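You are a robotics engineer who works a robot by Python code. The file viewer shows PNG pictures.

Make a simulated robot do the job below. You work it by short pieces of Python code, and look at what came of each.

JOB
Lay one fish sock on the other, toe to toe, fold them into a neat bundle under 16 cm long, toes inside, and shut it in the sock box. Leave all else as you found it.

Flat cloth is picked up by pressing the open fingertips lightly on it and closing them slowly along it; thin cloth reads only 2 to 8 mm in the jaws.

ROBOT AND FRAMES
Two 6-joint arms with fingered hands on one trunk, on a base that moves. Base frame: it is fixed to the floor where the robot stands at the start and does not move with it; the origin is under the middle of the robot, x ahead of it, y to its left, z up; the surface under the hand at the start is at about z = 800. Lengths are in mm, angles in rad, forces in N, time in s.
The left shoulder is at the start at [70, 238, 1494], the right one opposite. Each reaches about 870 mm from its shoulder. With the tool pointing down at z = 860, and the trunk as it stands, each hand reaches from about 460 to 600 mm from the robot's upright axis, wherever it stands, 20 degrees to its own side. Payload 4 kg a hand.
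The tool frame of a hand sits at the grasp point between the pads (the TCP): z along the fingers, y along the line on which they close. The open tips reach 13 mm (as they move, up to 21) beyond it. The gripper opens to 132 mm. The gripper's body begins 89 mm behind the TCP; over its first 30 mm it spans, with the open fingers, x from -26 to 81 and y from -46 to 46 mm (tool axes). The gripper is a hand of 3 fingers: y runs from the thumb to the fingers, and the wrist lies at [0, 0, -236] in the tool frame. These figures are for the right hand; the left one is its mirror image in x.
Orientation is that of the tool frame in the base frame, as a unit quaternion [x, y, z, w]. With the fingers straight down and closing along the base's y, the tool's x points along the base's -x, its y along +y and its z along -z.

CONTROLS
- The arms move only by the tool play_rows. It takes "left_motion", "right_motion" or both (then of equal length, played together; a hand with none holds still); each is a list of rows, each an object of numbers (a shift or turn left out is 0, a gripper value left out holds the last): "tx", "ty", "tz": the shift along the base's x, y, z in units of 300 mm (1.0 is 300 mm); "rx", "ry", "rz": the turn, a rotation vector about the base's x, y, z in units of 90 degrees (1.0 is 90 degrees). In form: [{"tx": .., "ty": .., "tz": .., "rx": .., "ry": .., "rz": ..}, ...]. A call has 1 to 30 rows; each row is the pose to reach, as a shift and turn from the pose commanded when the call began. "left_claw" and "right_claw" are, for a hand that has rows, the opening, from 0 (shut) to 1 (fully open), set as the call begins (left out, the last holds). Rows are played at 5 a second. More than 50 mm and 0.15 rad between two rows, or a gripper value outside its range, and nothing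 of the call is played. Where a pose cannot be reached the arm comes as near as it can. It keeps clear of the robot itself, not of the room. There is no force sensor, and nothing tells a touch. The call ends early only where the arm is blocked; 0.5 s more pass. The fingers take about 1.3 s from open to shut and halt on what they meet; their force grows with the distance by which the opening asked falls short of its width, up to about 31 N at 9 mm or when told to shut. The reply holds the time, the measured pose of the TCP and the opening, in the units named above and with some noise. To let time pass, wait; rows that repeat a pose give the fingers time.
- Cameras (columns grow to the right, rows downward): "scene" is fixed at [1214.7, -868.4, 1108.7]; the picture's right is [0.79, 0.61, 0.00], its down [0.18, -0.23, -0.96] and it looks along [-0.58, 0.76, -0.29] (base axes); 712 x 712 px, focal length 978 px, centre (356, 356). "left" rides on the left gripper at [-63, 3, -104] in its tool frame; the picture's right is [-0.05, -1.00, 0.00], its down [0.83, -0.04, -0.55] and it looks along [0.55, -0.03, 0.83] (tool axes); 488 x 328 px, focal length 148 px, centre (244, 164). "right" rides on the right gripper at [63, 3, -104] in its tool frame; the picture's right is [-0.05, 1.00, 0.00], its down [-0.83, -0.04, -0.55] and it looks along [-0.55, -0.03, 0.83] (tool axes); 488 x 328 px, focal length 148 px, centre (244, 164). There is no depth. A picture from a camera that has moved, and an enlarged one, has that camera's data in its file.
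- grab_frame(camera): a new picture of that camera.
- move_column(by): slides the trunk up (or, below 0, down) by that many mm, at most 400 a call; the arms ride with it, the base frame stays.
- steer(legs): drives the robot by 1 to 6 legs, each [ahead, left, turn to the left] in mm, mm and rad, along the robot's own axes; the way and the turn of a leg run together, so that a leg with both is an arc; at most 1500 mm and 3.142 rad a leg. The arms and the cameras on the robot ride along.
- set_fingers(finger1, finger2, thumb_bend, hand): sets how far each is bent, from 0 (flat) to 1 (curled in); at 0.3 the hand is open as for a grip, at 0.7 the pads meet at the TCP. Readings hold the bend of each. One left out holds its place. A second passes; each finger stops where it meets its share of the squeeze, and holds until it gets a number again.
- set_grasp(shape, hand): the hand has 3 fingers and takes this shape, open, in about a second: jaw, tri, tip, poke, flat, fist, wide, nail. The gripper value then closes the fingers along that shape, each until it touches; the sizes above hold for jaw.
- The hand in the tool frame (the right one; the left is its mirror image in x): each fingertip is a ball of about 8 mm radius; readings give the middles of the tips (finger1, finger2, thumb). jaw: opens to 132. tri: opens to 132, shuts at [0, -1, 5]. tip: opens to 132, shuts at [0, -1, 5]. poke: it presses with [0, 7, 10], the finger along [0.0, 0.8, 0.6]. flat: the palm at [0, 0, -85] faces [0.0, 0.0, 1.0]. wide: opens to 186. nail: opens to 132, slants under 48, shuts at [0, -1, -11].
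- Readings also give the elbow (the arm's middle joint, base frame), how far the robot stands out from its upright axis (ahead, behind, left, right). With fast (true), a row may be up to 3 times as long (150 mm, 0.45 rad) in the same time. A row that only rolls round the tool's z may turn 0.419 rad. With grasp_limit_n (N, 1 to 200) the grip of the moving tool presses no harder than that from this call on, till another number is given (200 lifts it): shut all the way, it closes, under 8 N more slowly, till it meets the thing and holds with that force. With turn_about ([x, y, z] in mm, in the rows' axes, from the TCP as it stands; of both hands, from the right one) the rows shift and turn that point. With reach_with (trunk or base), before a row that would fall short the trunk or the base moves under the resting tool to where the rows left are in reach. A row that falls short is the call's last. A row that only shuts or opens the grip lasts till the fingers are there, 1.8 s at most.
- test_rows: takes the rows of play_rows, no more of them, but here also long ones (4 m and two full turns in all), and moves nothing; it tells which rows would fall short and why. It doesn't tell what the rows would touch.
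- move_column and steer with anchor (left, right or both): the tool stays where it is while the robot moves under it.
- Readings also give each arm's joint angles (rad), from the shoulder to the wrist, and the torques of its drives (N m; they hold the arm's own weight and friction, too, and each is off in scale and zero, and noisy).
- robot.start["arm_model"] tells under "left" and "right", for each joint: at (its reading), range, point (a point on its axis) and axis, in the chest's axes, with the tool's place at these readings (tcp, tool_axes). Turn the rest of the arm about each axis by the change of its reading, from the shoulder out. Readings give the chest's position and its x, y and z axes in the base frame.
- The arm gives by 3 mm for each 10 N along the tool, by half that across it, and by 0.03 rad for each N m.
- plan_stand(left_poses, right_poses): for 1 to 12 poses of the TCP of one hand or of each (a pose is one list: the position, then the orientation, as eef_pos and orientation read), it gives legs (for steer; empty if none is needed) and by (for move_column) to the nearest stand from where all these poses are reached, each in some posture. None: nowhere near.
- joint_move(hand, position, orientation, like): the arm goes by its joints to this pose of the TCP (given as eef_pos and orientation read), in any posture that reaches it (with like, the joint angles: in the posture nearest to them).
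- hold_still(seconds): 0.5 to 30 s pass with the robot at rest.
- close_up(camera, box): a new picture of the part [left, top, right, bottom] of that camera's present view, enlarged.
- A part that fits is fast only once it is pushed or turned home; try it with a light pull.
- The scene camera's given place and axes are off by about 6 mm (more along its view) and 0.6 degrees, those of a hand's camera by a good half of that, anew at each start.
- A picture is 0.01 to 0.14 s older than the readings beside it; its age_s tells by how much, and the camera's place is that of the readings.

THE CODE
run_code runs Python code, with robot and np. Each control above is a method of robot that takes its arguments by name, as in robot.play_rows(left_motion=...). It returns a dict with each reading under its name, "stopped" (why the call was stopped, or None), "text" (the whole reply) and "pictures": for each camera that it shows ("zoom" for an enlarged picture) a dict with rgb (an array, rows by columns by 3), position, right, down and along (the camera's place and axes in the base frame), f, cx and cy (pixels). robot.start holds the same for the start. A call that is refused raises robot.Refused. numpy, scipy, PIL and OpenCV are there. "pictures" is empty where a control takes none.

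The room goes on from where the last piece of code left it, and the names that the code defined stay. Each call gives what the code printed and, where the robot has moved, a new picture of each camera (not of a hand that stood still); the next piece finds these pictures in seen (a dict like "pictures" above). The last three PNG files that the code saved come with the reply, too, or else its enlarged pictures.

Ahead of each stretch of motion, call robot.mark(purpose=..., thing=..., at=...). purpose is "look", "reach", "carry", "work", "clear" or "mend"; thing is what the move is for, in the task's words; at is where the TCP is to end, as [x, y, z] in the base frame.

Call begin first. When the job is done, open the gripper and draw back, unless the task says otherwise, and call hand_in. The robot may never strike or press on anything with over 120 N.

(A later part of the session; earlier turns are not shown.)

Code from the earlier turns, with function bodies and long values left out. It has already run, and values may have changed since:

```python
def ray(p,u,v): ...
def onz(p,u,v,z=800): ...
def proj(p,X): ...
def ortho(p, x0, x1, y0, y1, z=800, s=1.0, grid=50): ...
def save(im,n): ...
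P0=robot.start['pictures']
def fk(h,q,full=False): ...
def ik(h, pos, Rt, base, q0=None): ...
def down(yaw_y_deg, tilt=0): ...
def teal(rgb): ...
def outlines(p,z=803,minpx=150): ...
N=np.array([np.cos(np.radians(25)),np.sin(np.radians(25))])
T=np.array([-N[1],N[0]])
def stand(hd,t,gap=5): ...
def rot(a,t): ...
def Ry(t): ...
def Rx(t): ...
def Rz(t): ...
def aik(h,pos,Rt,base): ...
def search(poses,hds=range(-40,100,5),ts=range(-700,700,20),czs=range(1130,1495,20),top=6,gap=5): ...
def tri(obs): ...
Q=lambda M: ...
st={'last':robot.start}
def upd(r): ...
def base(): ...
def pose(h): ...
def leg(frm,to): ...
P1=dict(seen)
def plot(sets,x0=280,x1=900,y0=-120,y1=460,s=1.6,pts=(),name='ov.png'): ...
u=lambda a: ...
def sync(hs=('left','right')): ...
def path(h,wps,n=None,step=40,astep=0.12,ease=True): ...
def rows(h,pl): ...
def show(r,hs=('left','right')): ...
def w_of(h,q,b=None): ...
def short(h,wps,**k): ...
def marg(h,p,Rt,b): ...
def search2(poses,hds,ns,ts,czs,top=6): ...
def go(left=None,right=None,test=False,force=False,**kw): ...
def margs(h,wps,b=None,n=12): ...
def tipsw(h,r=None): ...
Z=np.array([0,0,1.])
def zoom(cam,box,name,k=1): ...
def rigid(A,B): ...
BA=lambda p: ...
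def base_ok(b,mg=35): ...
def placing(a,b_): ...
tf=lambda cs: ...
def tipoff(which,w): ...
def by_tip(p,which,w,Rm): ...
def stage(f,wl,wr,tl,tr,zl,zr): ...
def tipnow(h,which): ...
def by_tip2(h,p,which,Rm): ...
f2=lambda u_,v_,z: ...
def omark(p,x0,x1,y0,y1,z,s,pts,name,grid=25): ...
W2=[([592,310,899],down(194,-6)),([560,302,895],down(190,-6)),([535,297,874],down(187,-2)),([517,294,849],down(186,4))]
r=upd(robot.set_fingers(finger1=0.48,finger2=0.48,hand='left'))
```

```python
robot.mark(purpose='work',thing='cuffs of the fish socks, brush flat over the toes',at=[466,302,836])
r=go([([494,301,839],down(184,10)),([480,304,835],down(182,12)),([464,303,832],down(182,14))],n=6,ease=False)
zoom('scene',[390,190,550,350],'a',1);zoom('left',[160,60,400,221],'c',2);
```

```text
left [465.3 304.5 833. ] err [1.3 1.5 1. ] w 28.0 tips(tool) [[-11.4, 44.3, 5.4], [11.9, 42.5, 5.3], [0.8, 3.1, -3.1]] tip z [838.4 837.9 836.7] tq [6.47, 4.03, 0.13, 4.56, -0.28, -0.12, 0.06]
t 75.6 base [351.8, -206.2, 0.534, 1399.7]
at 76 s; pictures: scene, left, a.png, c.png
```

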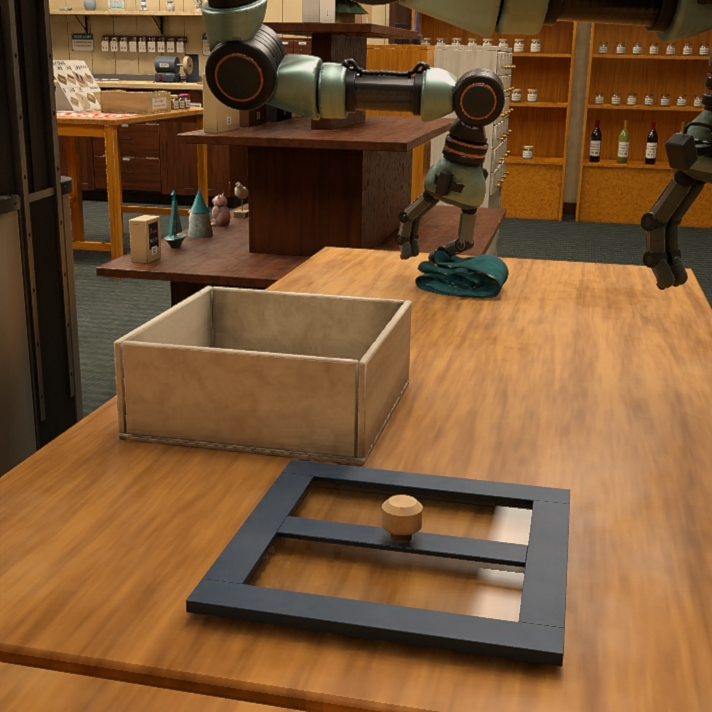

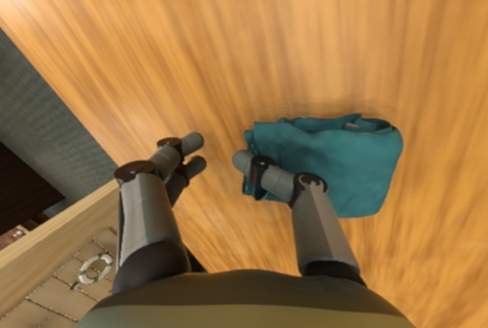

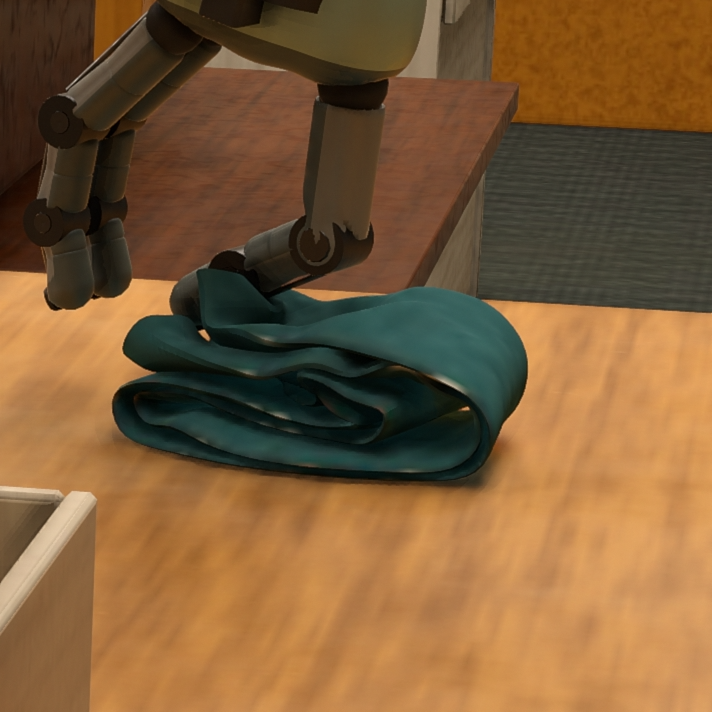

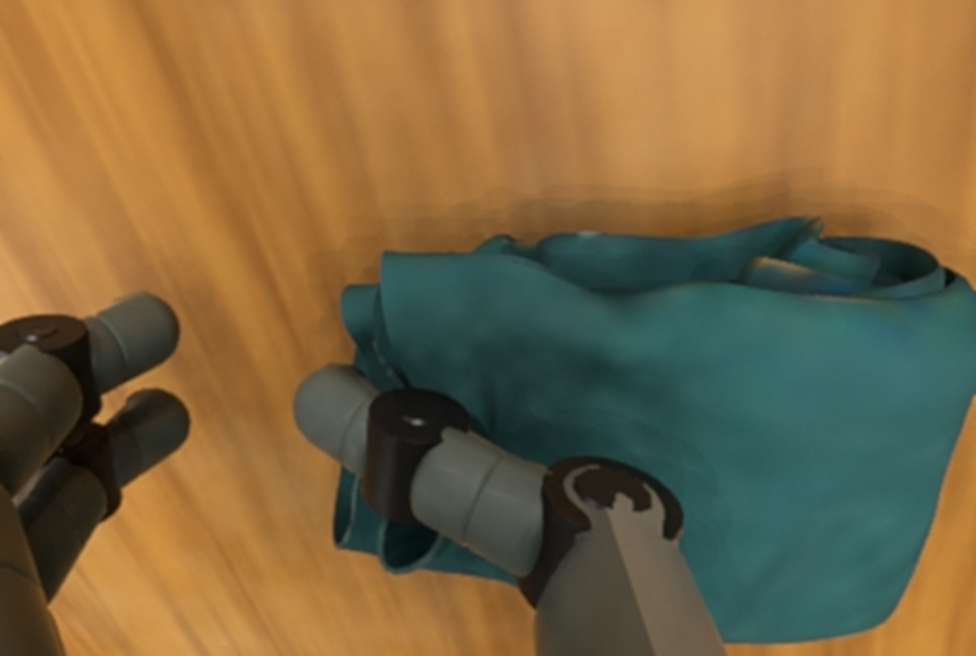

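```python
robot.mark(purpose='clear',thing='cuffs of the fish socks',at=[458,303,865])
r=go([([458,303,866],down(180,10))],n=3,ease=False,quiet=True)
robot.mark(purpose='reach',thing='sock bundle',at=[530,292,814])
W=[([480,300,892],down(150,3)),([528,292,888],down(95,0))]
print(margs('left',W))
r=go(W,step=25,astep=.11,left_claw=1.0)
P12=robot.grab_frame(camera='left')['pictures']['left']
zoom('scene',[390,190,550,350],'a',1);Zb=zoom('left',[160,55,340,176],'c',2);
omark(Zb,440,630,210,380,815,4,tipsw('left'),'b',25)
```

```text
[np.float64(0.23), np.float64(0.24), np.float64(0.26), np.float64(0.27), np.float64(0.28), np.float64(0.28), np.float64(0.28), np.float64(0.28), np.float64(0.28), np.float64(0.27), np.float64(0.27), np.float64(0.27)]
left [528.9 294.  888.1] err [0.9 2.  0.1] w 131.9 tips(tool) [[-12.2, 74.4, 5.3], [12.3, 74.1, 5.2], [0.7, -74.8, 4.3]] tip z [882.5 882.6 884.1] tq [6.83, 3.49, 0.1, 4.29, -0.1, -0.05, 0.0]
t 80.5 base [351.8, -206.2, 0.534, 1399.7]
at 80 s; pictures: scene, left, a.png, c.png, b.png
```

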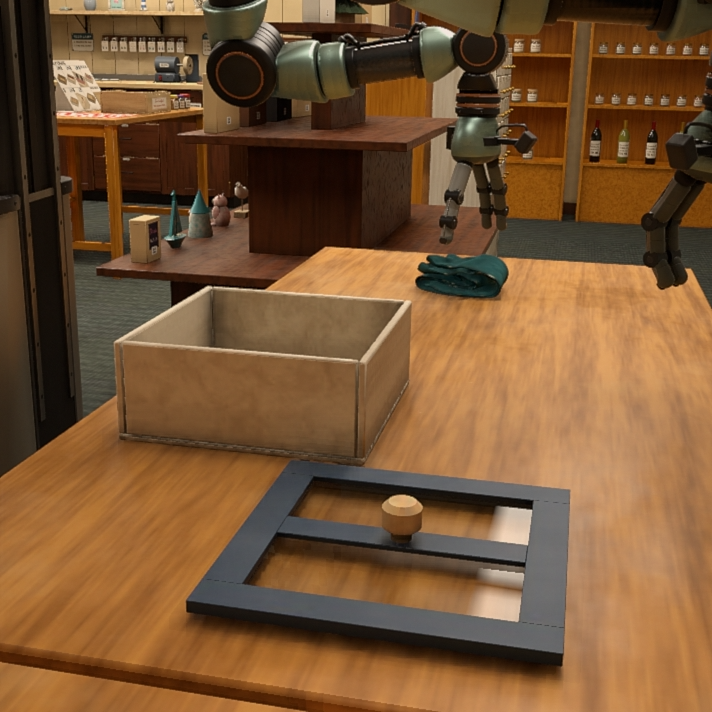

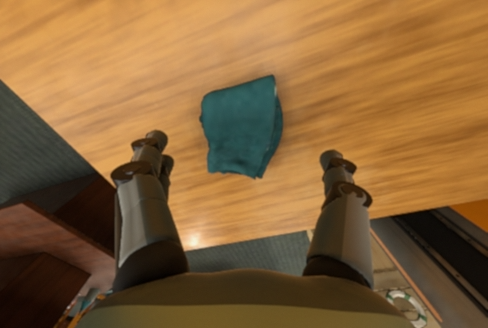

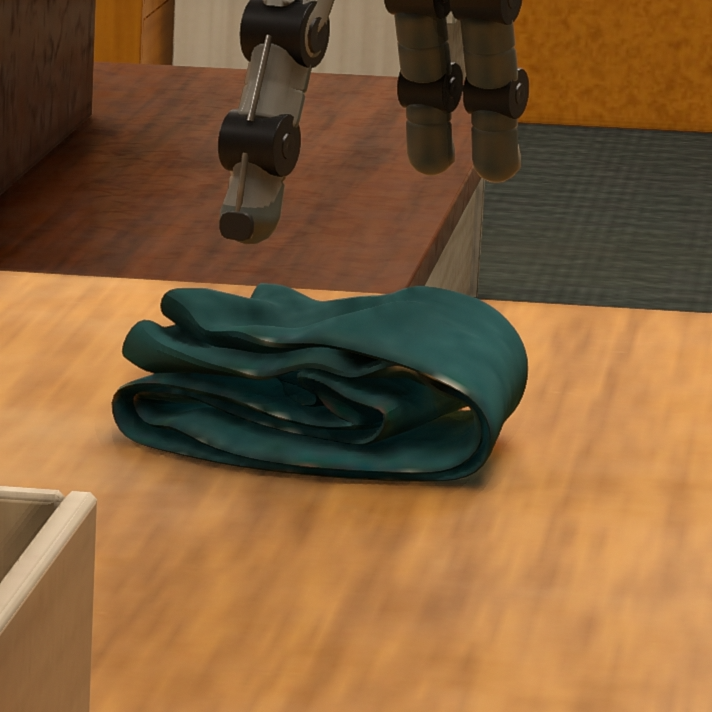

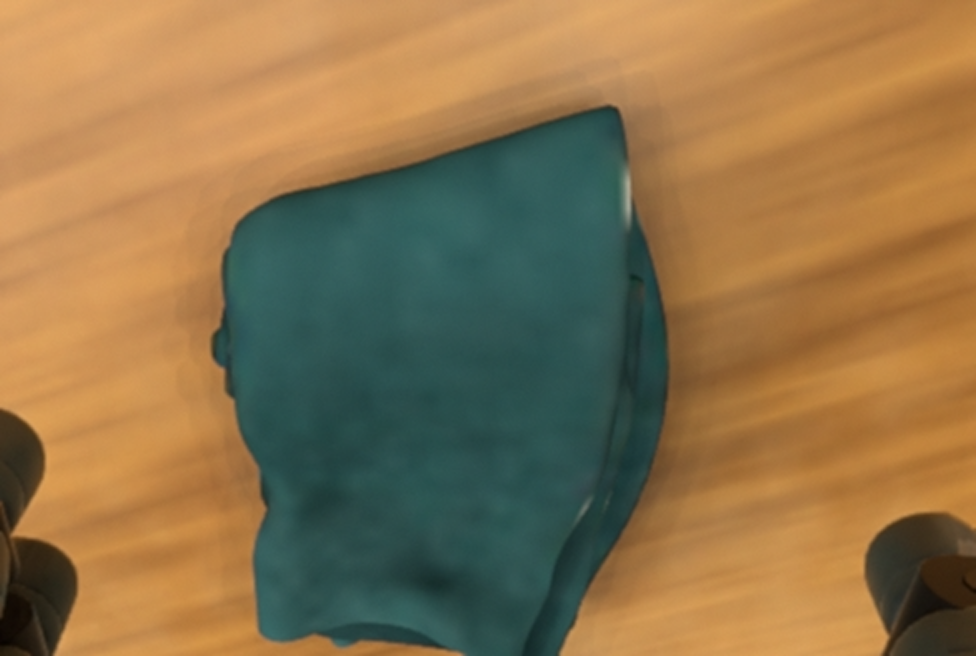

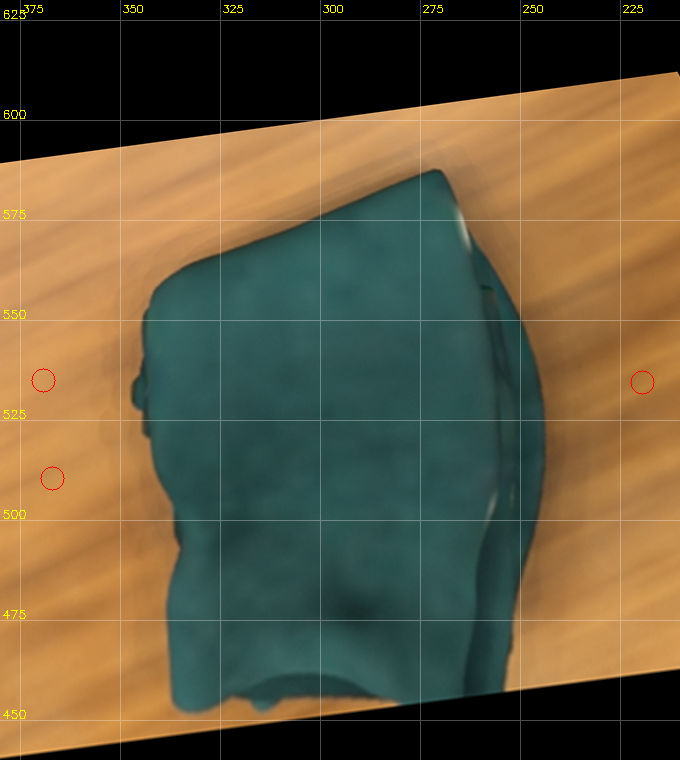

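```python
gB=np.array([522,295,0.]); yB=93
robot.mark(purpose='reach',thing='sock bundle',at=[522,295,814])
r=go([(gB+Z*835,down(yB)),(gB+Z*814.5,down(yB))],step=16,astep=.05)
r=go([(gB+Z*814.5,down(yB))],n=4,ease=False,left_claw=58/132,grasp_limit_n=6)
zoom('scene',[390,190,550,350],'a',1);zoom('left',[130,40,370,201],'c',2);
```

```text
left [523.4 294.9 814.8] err [ 1.4 -0.1  0.3] w 131.9 tips(tool) [[-12.2, 74.4, 5.3], [12.3, 74.1, 5.2], [0.7, -74.8, 4.3]] tip z [809.2 809.3 810.8] tq [6.51, 3.33, 0.28, 4.76, -0.09, 0.05, 0.03]
t 82.1 base [351.8, -206.2, 0.534, 1399.7]
left [523.6 295.  815.1] err [1.6 0.  0.6] w 50.1 tips(tool) [[-11.9, 28.6, 4.3], [12.0, 27.9, 4.7], [0.2, -36.8, 3.5]] tip z [810.7 810.3 811.7] tq [6.45, 3.46, 0.26, 4.61, -0.01, 0.06, -0.01]
t 84.2 base [351.8, -206.2, 0.534, 1399.7]
at 84 s; pictures: scene, left, a.png, c.png
```

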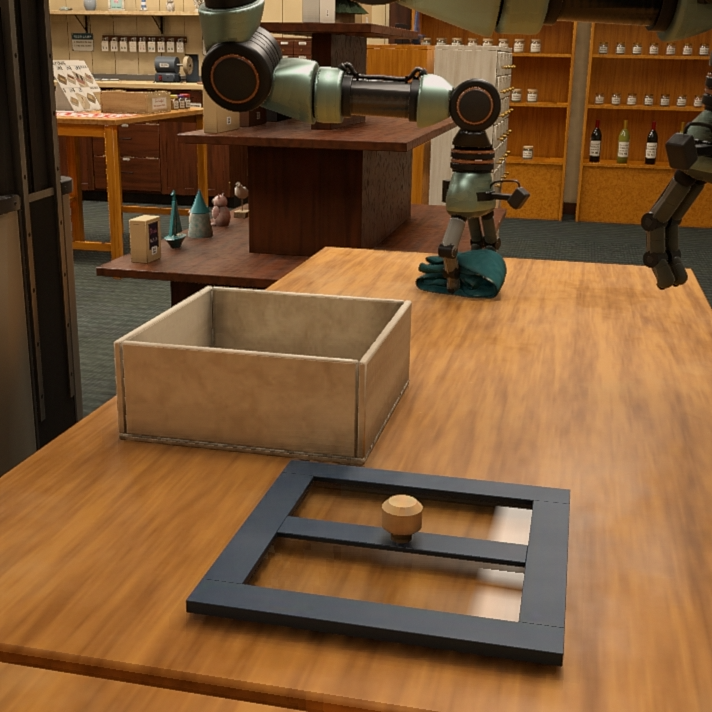

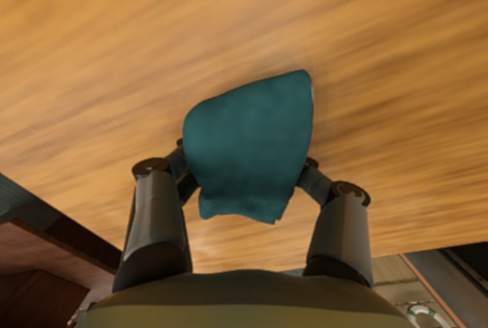

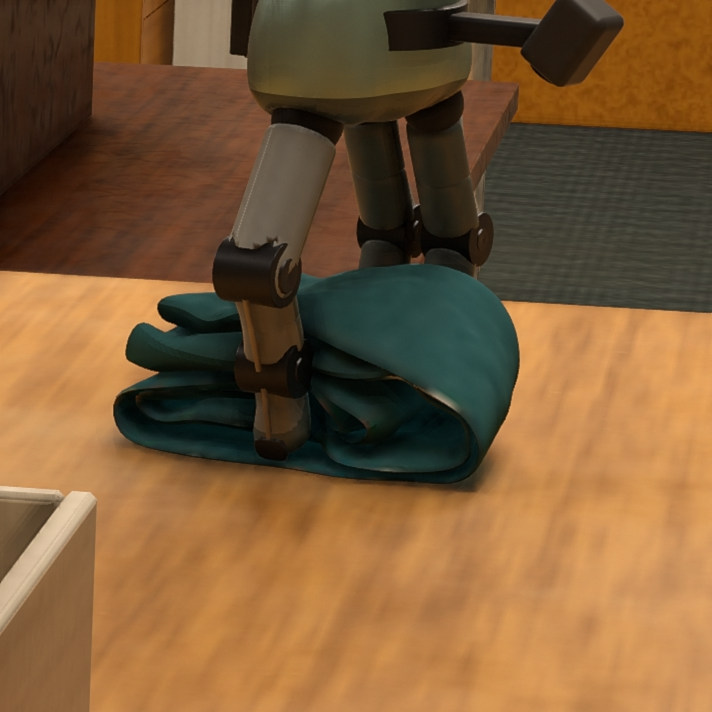

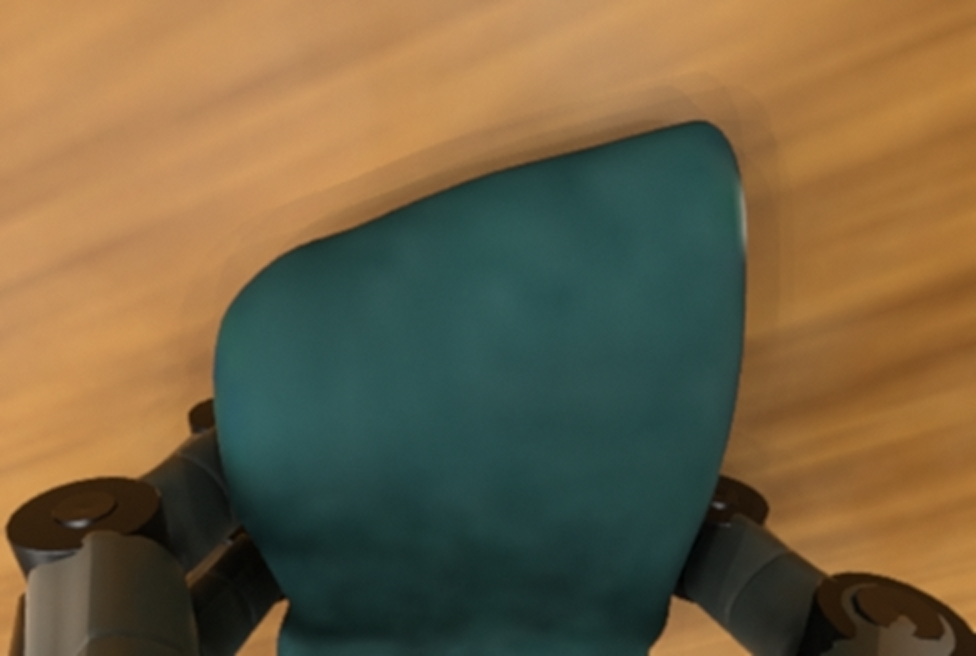

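```python
r=go([(gB+Z*811.5,down(yB))],n=1,ease=False)
r=go([(gB+Z*811,down(yB))],n=3,ease=False,left_claw=30/132,grasp_limit_n=7)
zoom('scene',[390,190,550,350],'a',1)
robot.mark(purpose='carry',thing='sock bundle, into the sock box',at=[647,-243,820])
r=go([(gB+Z*850,down(yB))],n=5)
zoom('scene',[390,170,550,330],'b',1);zoom('left',[130,40,370,241],'c',2);
```

```text
left [522.7 295.1 812.5] err [0.7 0.1 1. ] w 48.0 tips(tool) [[-11.9, 27.9, 4.4], [11.8, 26.8, 5.0], [0.2, -36.8, 3.5]] tip z [808.  807.3 809.2] tq [5.15, 3.37, 0.14, 2.89, 0.05, 0.17, -0.04]
t 84.8 base [351.8, -206.2, 0.534, 1399.2]
left [522.8 296.  814.2] err [0.8 1.  3.2] w 31.6 tips(tool) [[-12.2, 16.7, 3.9], [11.5, 16.5, 4.0], [-0.1, -27.2, 3.2]] tip z [810.3 810.  811.2] tq [5.29, 3.11, 0.05, 2.77, -0.64, 0.42, -0.01]
t 85.9 base [351.8, -206.2, 0.534, 1399.1]
left [522.4 298.3 851.5] err [0.4 3.3 1.5] w 27.0 tips(tool) [[-11.8, 14.5, 4.9], [11.6, 16.3, 5.3], [0.2, -25.9, 4.2]] tip z [846.6 846.1 847.4] tq [6.98, 3.57, 0.27, 4.22, 0.02, 0.06, -0.02]
t 87.6 base [351.8, -206.1, 0.534, 1399.3]
at 88 s; pictures: scene, left, a.png, b.png, c.png
```

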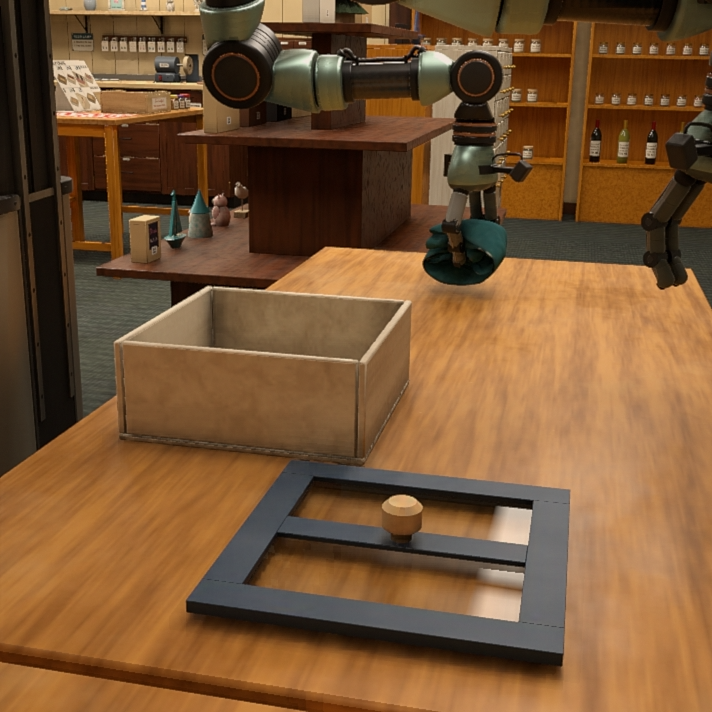

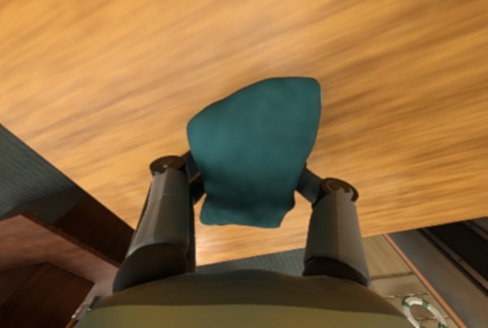

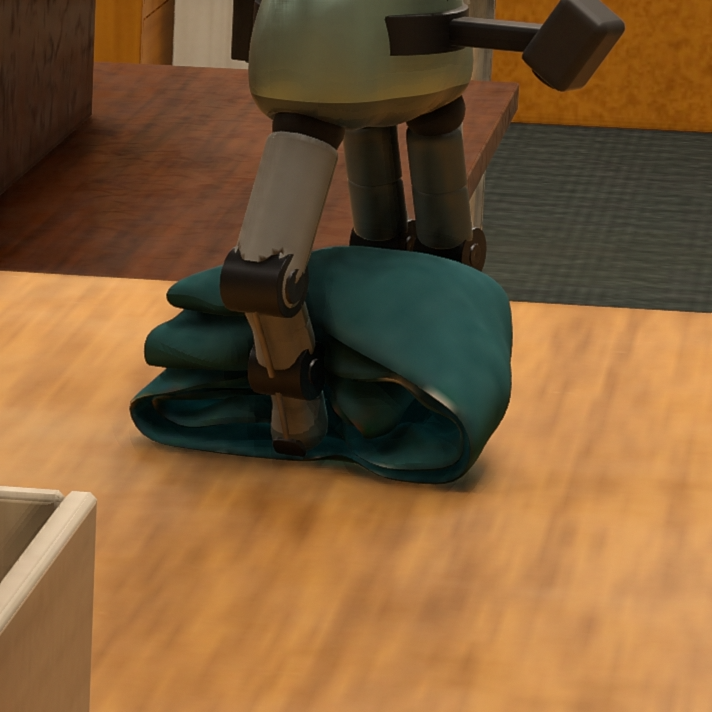

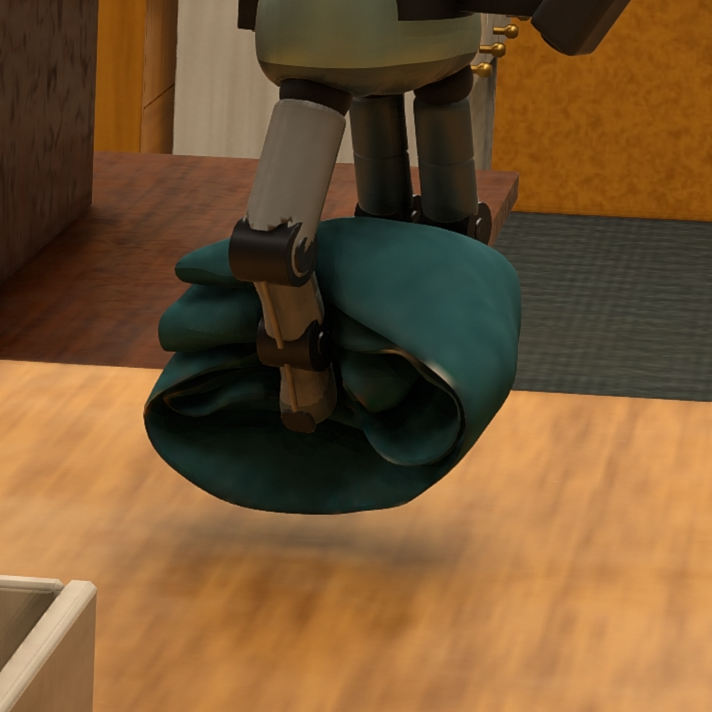

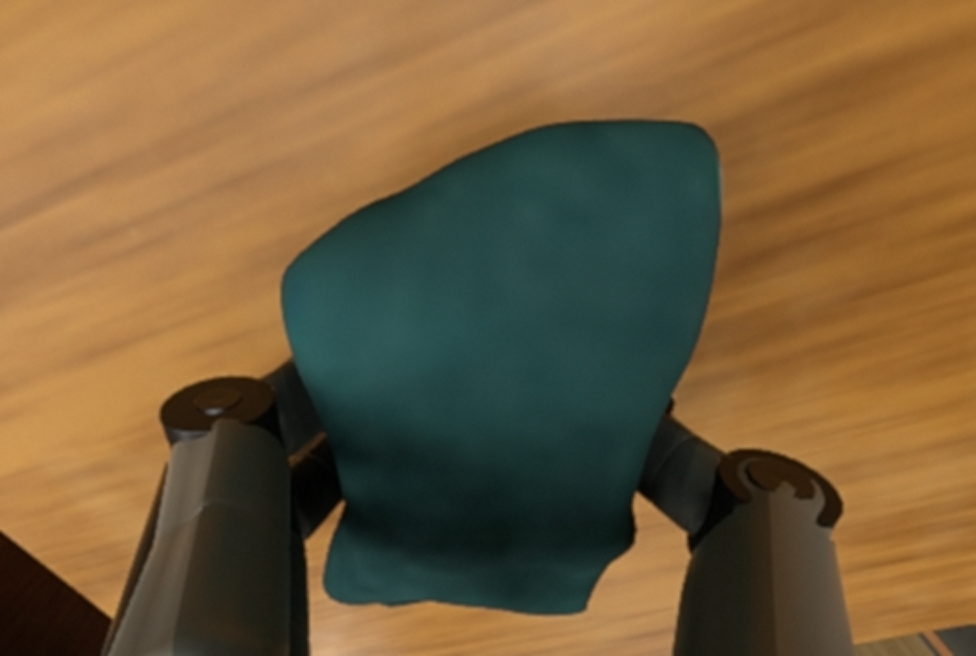

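```python
S=P0['scene']
lid=np.array([onz(S,u_,v_,816) for u_,v_ in ((291,461),(570,490),(562,655),(187,600))]); print(lid,lid.mean(0),[np.linalg.norm(lid[i]-lid[i-1]) for i in range(4)])
print('knob',onz(S,402,501,850),onz(S,402,540,816))
bx=np.array([onz(S,u_,v_,889) for u_,v_ in ((211,287),(410,301),(362,362),(114,342))]); print(bx,bx.mean(0),[np.linalg.norm(bx[i]-bx[i-1]) for i in range(4)])
kb=lid.mean(0); bc=bx.mean(0)
def yaw_best(h,p,b,ys=(25,115,205,295)): return max((marg(h,p,down(y),b),y) for y in ys)
out=[]
for hd in range(-45,30,5):
  for n in range(40,250,20):
    for t in range(-760,-380,20):
        c=N*n+T*t; b=[c[0],c[1],np.radians(hd)]
        if not base_ok(b,45): continue
        for cz in (1400,1450,1494):
            m=min(marg('left',p,down(y),b+[cz]) for p,y in (([bc[0],bc[1],820],25),([bc[0],bc[1],975],25),([kb[0],kb[1],845],25),([kb[0],kb[1],975],25)))
            out.append((round(m,3),hd,n,t,cz,c.round().tolist()))
out.sort(reverse=True); sh=set()
for o in out:
    if (o[1],o[4]) not in sh and len(sh)<14: sh.add((o[1],o[4])); print(o)
```

```text
[[ 753.6 -350.5  816. ]
 [ 945.8 -269.1  816. ]
 [1032.2 -457.4  816. ]
 [ 839.6 -537.9  816. ]] [ 892.8 -403.7  816. ] [np.float64(206.22028346844502), np.float64(208.7372172729357), np.float64(207.15424775296842), np.float64(208.73188126493667)]
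knob [ 902.5 -416.3  850. ] [ 894.6 -404.2  816. ]
[[ 507.4 -190.   889. ]
 [ 701.4 -116.8  889. ]
 [ 784.5 -301.8  889. ]
 [ 590.8 -381.1  889. ]] [ 646.  -247.4  889. ] [np.float64(208.4797880846242), np.float64(207.4220536909942), np.float64(202.80428952678568), np.float64(209.3096495232476)]
(np.float64(0.201), -20, 120, -620, 1494, [371.0, -511.0])
(np.float64(0.193), -15, 140, -620, 1494, [389.0, -503.0])
(np.float64(0.192), -25, 120, -580, 1494, [354.0, -475.0])
(np.float64(0.187), -35, 120, -520, 1494, [329.0, -421.0])
(np.float64(0.186), -30, 120, -560, 1494, [345.0, -457.0])
(np.float64(0.175), -40, 140, -480, 1494, [330.0, -376.0])
(np.float64(0.174), -10, 120, -660, 1494, [388.0, -547.0])
(np.float64(0.174), -20, 80, -580, 1450, [318.0, -492.0])
(np.float64(0.173), -45, 120, -460, 1494, [303.0, -366.0])
(np.float64(0.169), -5, 80, -680, 1450, [360.0, -582.0])
(np.float64(0.169), -10, 100, -620, 1450, [353.0, -520.0])
(np.float64(0.167), 0, 80, -720, 1450, [377.0, -619.0])
(np.float64(0.166), -15, 80, -620, 1450, [335.0, -528.0])
(np.float64(0.163), -25, 80, -540, 1450, [301.0, -456.0])
at 88 s; pictures: none, as the robot has not moved
```

```python
print('furniture behind',tri([(P0['left'],311,195),(P1['left'],198,199)]))
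S4=[360,-500,np.radians(-15)]; b=base()
rel=Rz(-S4[2])@(np.array([646,-246,0])-np.r_[S4[:2],0]); pre=np.r_[b[:2],0]+Rz(b[2])@rel; ypre=25+np.degrees(b[2]-S4[2])
print(rel,pre,ypre)
robot.mark(purpose='carry',thing='sock bundle, into the sock box',at=[646,-246,822])
r=upd(robot.move_column(by=93)); sync(); show(r)
W=[([pre[0],pre[1],962],down(ypre))]
print(margs('left',W))
r=go(W,step=22,astep=.06)
zoom('scene',[250,60,450,260],'b',1);
```

```text
furniture behind (array([-562.4, -474.2,   75.1]), [7.1, 7.1])
[210.5 319.4   0. ] [370.5 176.    0. ] 70.59594625998596
left [524.  296.6 943.2] err [0. 0. 0.] w 27.1 tips(tool) [[-11.8, 14.5, 4.9], [11.6, 16.3, 5.3], [0.2, -25.9, 4.2]] tip z [938.3 937.8 939.1] tq [6.66, 4.21, 0.22, 4.87, 0.12, -0.06, 0.06]
right [ 941.2    7.2 1014. ] err [0. 0. 0.] w 45.8 tips(tool) [[12.1, 31.6, 5.0], [-11.6, 31.4, 5.1], [0.6, -31.9, 4.1]] tip z [1011.5 1011.4 1007.4] tq [16.4, -3.02, 0.25, 6.08, 0.08, -0.15, 0.0]
t 89.4 base [351.8, -206.2, 0.534, 1492.2]
[np.float64(0.38), np.float64(0.38), np.float64(0.39), np.float64(0.39), np.float64(0.4), np.float64(0.42), np.float64(0.44), np.float64(0.43), np.float64(0.39), np.float64(0.35), np.float64(0.32), np.float64(0.29)]
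left [370.  175.4 963. ] err [-0.5 -0.6  1. ] w 27.1 tips(tool) [[-11.8, 14.5, 4.9], [11.6, 16.3, 5.3], [0.2, -25.9, 4.2]] tip z [958.1 957.7 958.9] tq [-0.71, 3.9, 0.19, 4.27, 0.13, -0.03, -0.01]
t 92.0 base [351.8, -206.2, 0.534, 1491.7]
at 92 s; pictures: scene, right, left, b.png
```

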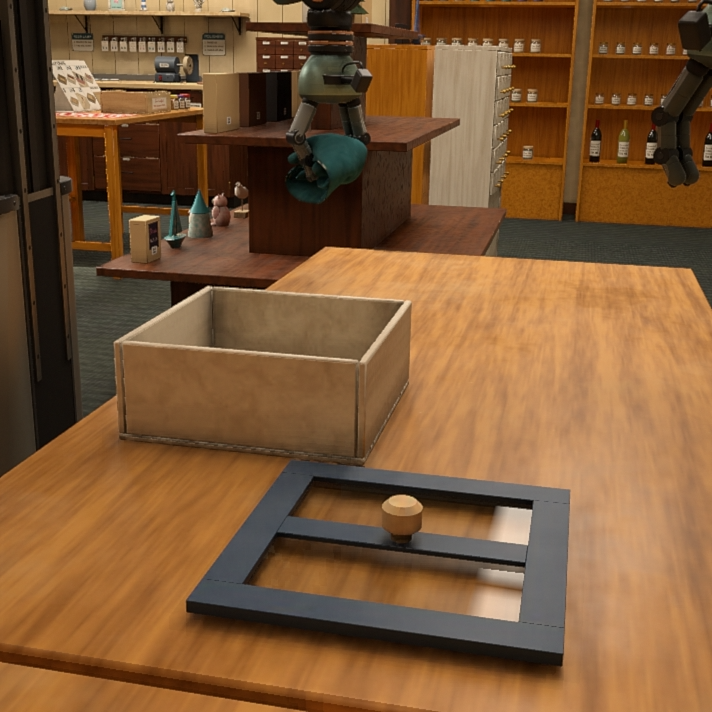

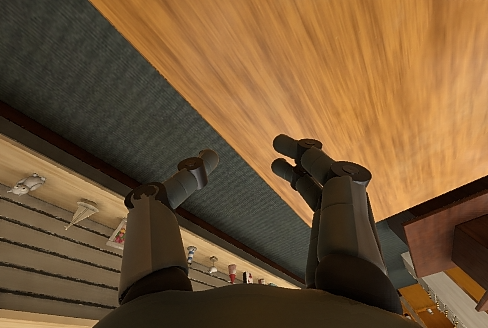

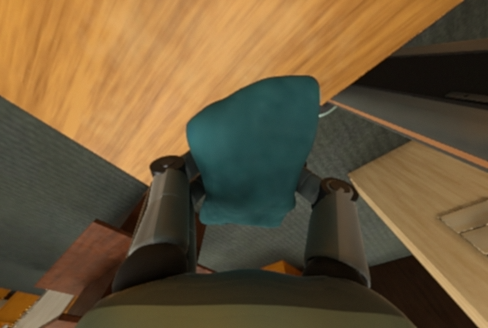

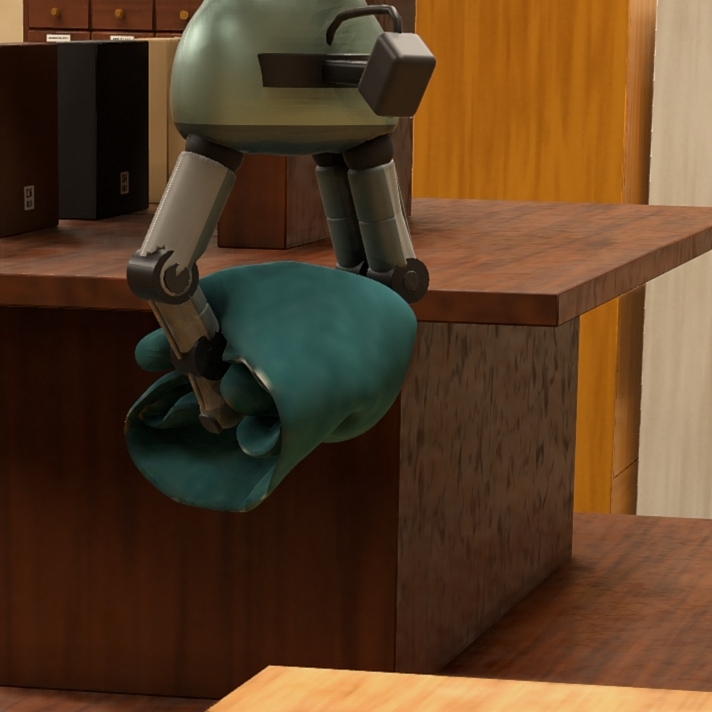

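```python
r=upd(robot.steer(legs=[leg(base(),S4)])); sync(); show(r)
P13={k:robot.grab_frame(camera=k)['pictures'][k] for k in ('left','right')}
zoom('scene',[90,120,450,480],'a',1);
omark(P13['left'],480,820,-420,-70,889,2.4,tipsw('left'),'b',50)
```

```text
left [ 646.9 -245.5  962. ] err [0. 0. 0.] w 27.0 tips(tool) [[-11.8, 14.5, 4.9], [11.5, 15.0, 4.6], [0.2, -25.9, 4.2]] tip z [957.1 957.4 957.9] tq [-1.29, 3.69, 0.15, 4.33, 0.13, 0.15, 0.03]
right [ 923.2 -775.5 1016. ] err [0. 0. 0.] w 45.8 tips(tool) [[12.1, 31.6, 5.0], [-11.6, 31.4, 5.1], [0.6, -31.9, 4.1]] tip z [1013.5 1013.3 1009.5] tq [16.72, -3.03, 0.28, 5.96, 0.0, -0.17, 0.04]
t 103.4 base [359.0, -497.9, -0.271, 1491.9]
at 104 s; pictures: scene, right, left, a.png, b.png
```

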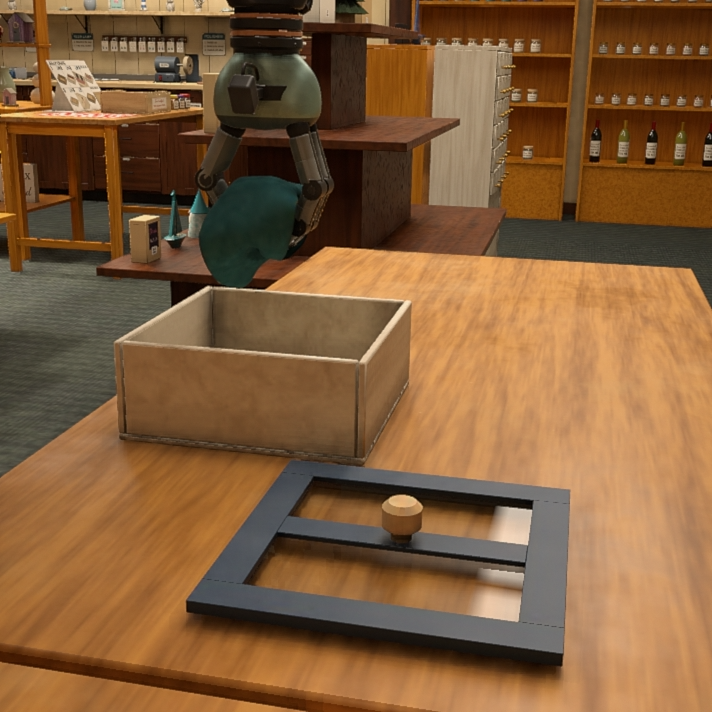

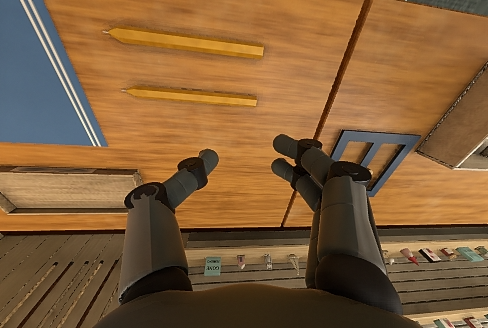

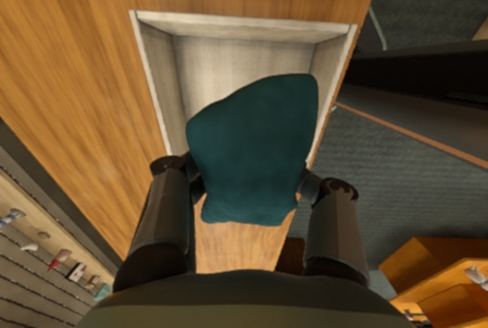

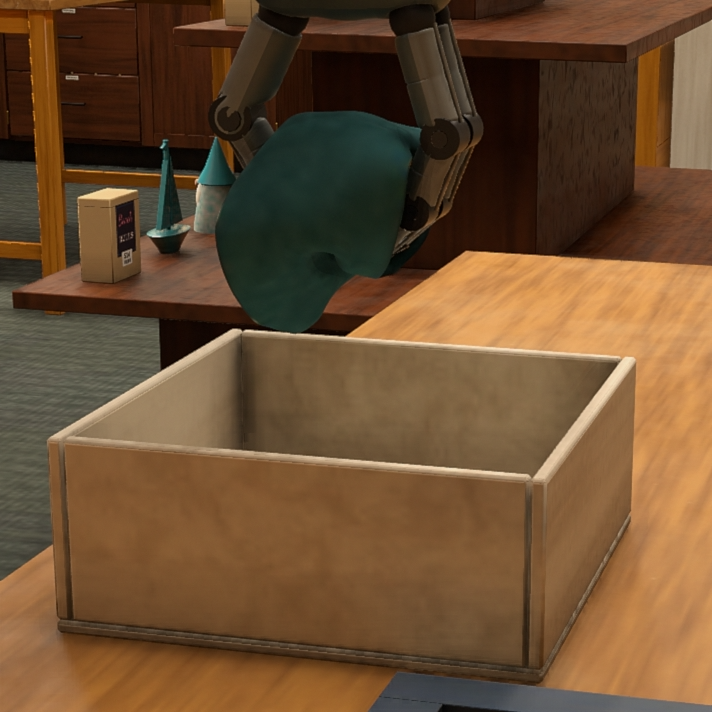

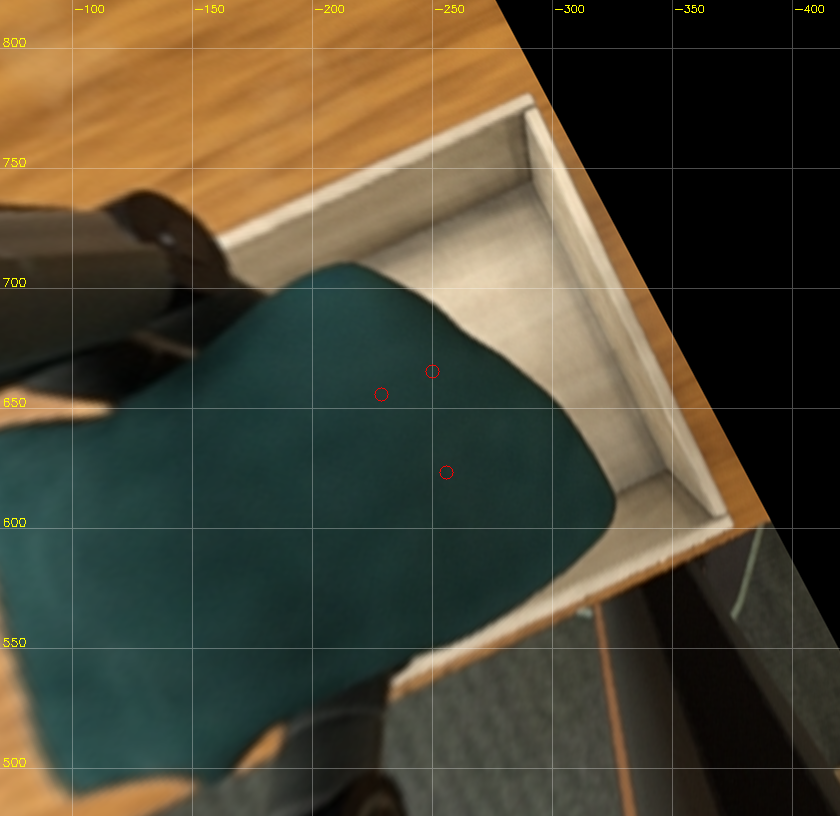

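```python
pB_=np.array([648,-242,0.])
W=[(pB_+Z*870,down(25)),(pB_+Z*823,down(25))]
print(margs('left',W))
r=go(W,step=20)
zoom('left',[110,20,390,241],'b',2);
robot.mark(purpose='clear',thing='sock bundle',at=[648,-242,940])
r=go([(pB_+Z*823,down(25))],n=2,ease=False,left_claw=112/132)
zoom('left',[110,20,390,241],'c',2);
```

```text
[np.float64(0.32), np.float64(0.35), np.float64(0.39), np.float64(0.44), np.float64(0.48), np.float64(0.48), np.float64(0.46), np.float64(0.45), np.float64(0.43), np.float64(0.41), np.float64(0.4), np.float64(0.39)]
left [ 645.8 -243.3  823.9] err [-2.2 -1.3  0.9] w 27.0 tips(tool) [[-11.8, 14.5, 4.9], [11.5, 15.0, 4.6], [0.2, -25.9, 4.2]] tip z [818.9 819.3 819.8] tq [-1.19, 2.31, 0.29, 4.13, -0.1, 0.08, 0.03]
t 106.2 base [359.0, -497.9, -0.271, 1492.9]
left [ 646.2 -243.2  823.9] err [-1.8 -1.2  0.9] w 112.1 tips(tool) [[-12.5, 64.2, 4.5], [12.9, 63.8, 6.2], [-0.3, -65.5, 4.2]] tip z [819.2 817.6 819.8] tq [-1.01, 2.36, 0.05, 4.01, -0.02, 0.05, 0.02]
t 107.7 base [359.0, -497.9, -0.271, 1492.9]
at 108 s; pictures: scene, left, b.png, c.png
```

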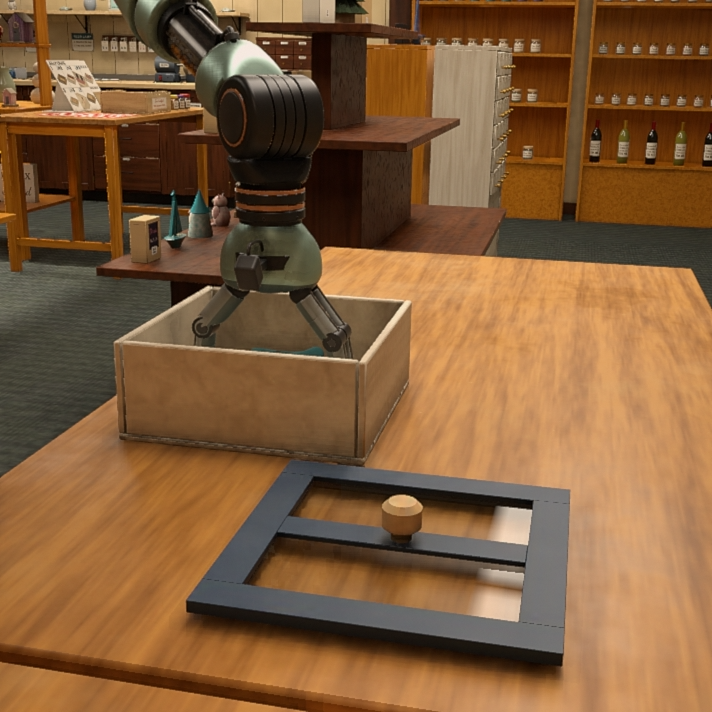

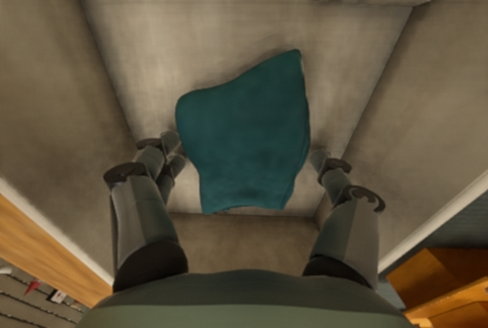

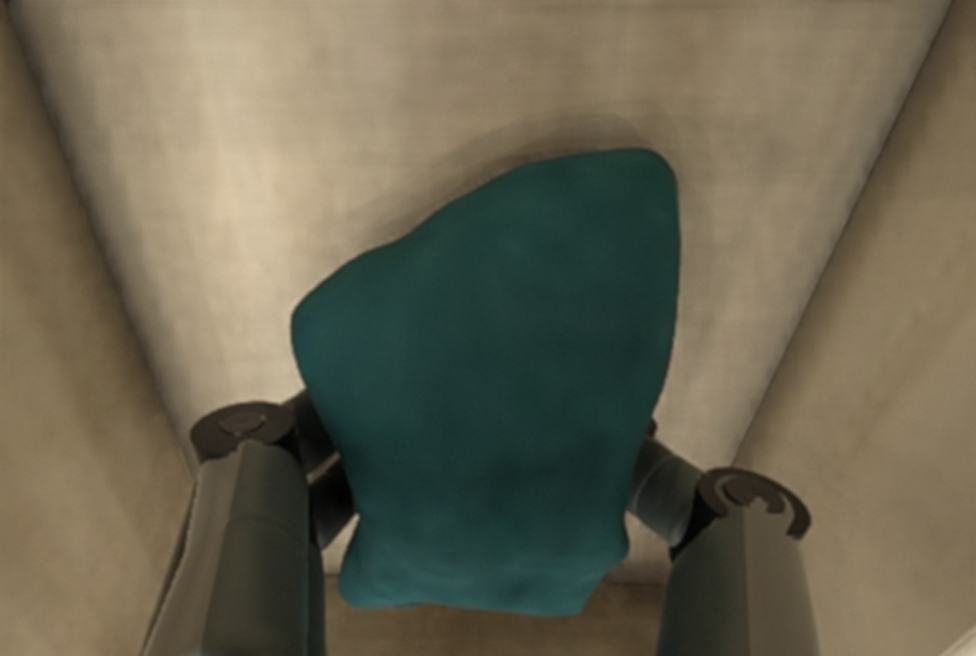

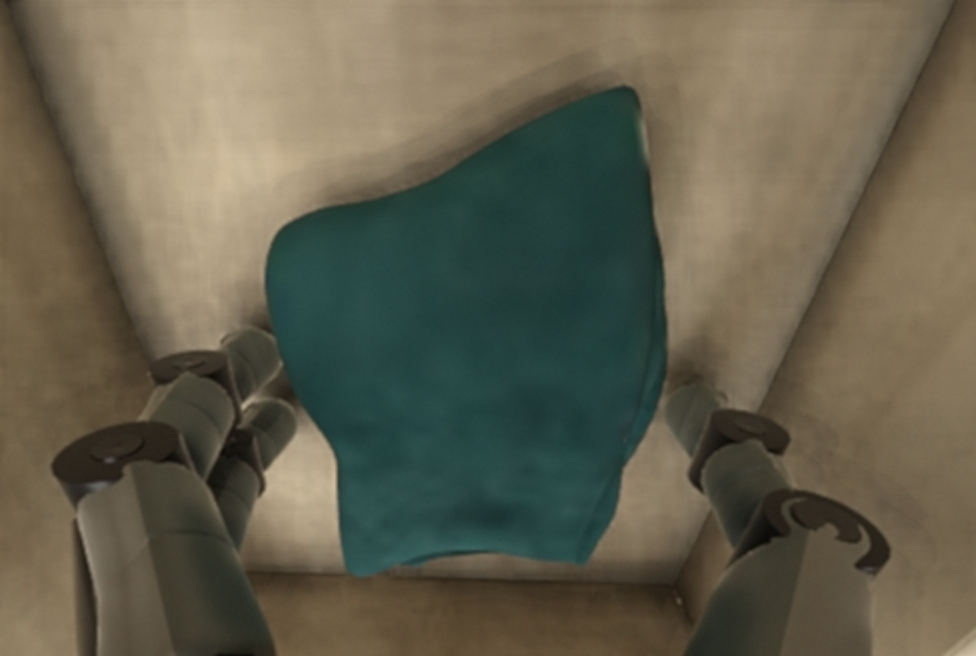

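```python
r=go([(pB_+Z*935,down(25))],step=28)
P14=robot.grab_frame(camera='left')['pictures']['left']
Zb=zoom('left',[100,0,390,195],'c',2);
omark(Zb,500,800,-400,-90,830,2.8,[],'b',50)
zoom('scene',[100,250,430,480],'a',1);
```

```text
left [ 646.5 -245.3  937.1] err [-1.5 -3.3  2.1] w 111.7 tips(tool) [[-12.5, 64.2, 4.5], [12.9, 63.8, 6.2], [-0.3, -65.5, 4.2]] tip z [932.4 930.8 933. ] tq [-0.8, 3.07, 0.1, 3.95, 0.1, -0.03, 0.0]
t 109.1 base [359.0, -497.9, -0.271, 1492.9]
at 109 s; pictures: scene, left, c.png, b.png, a.png
```

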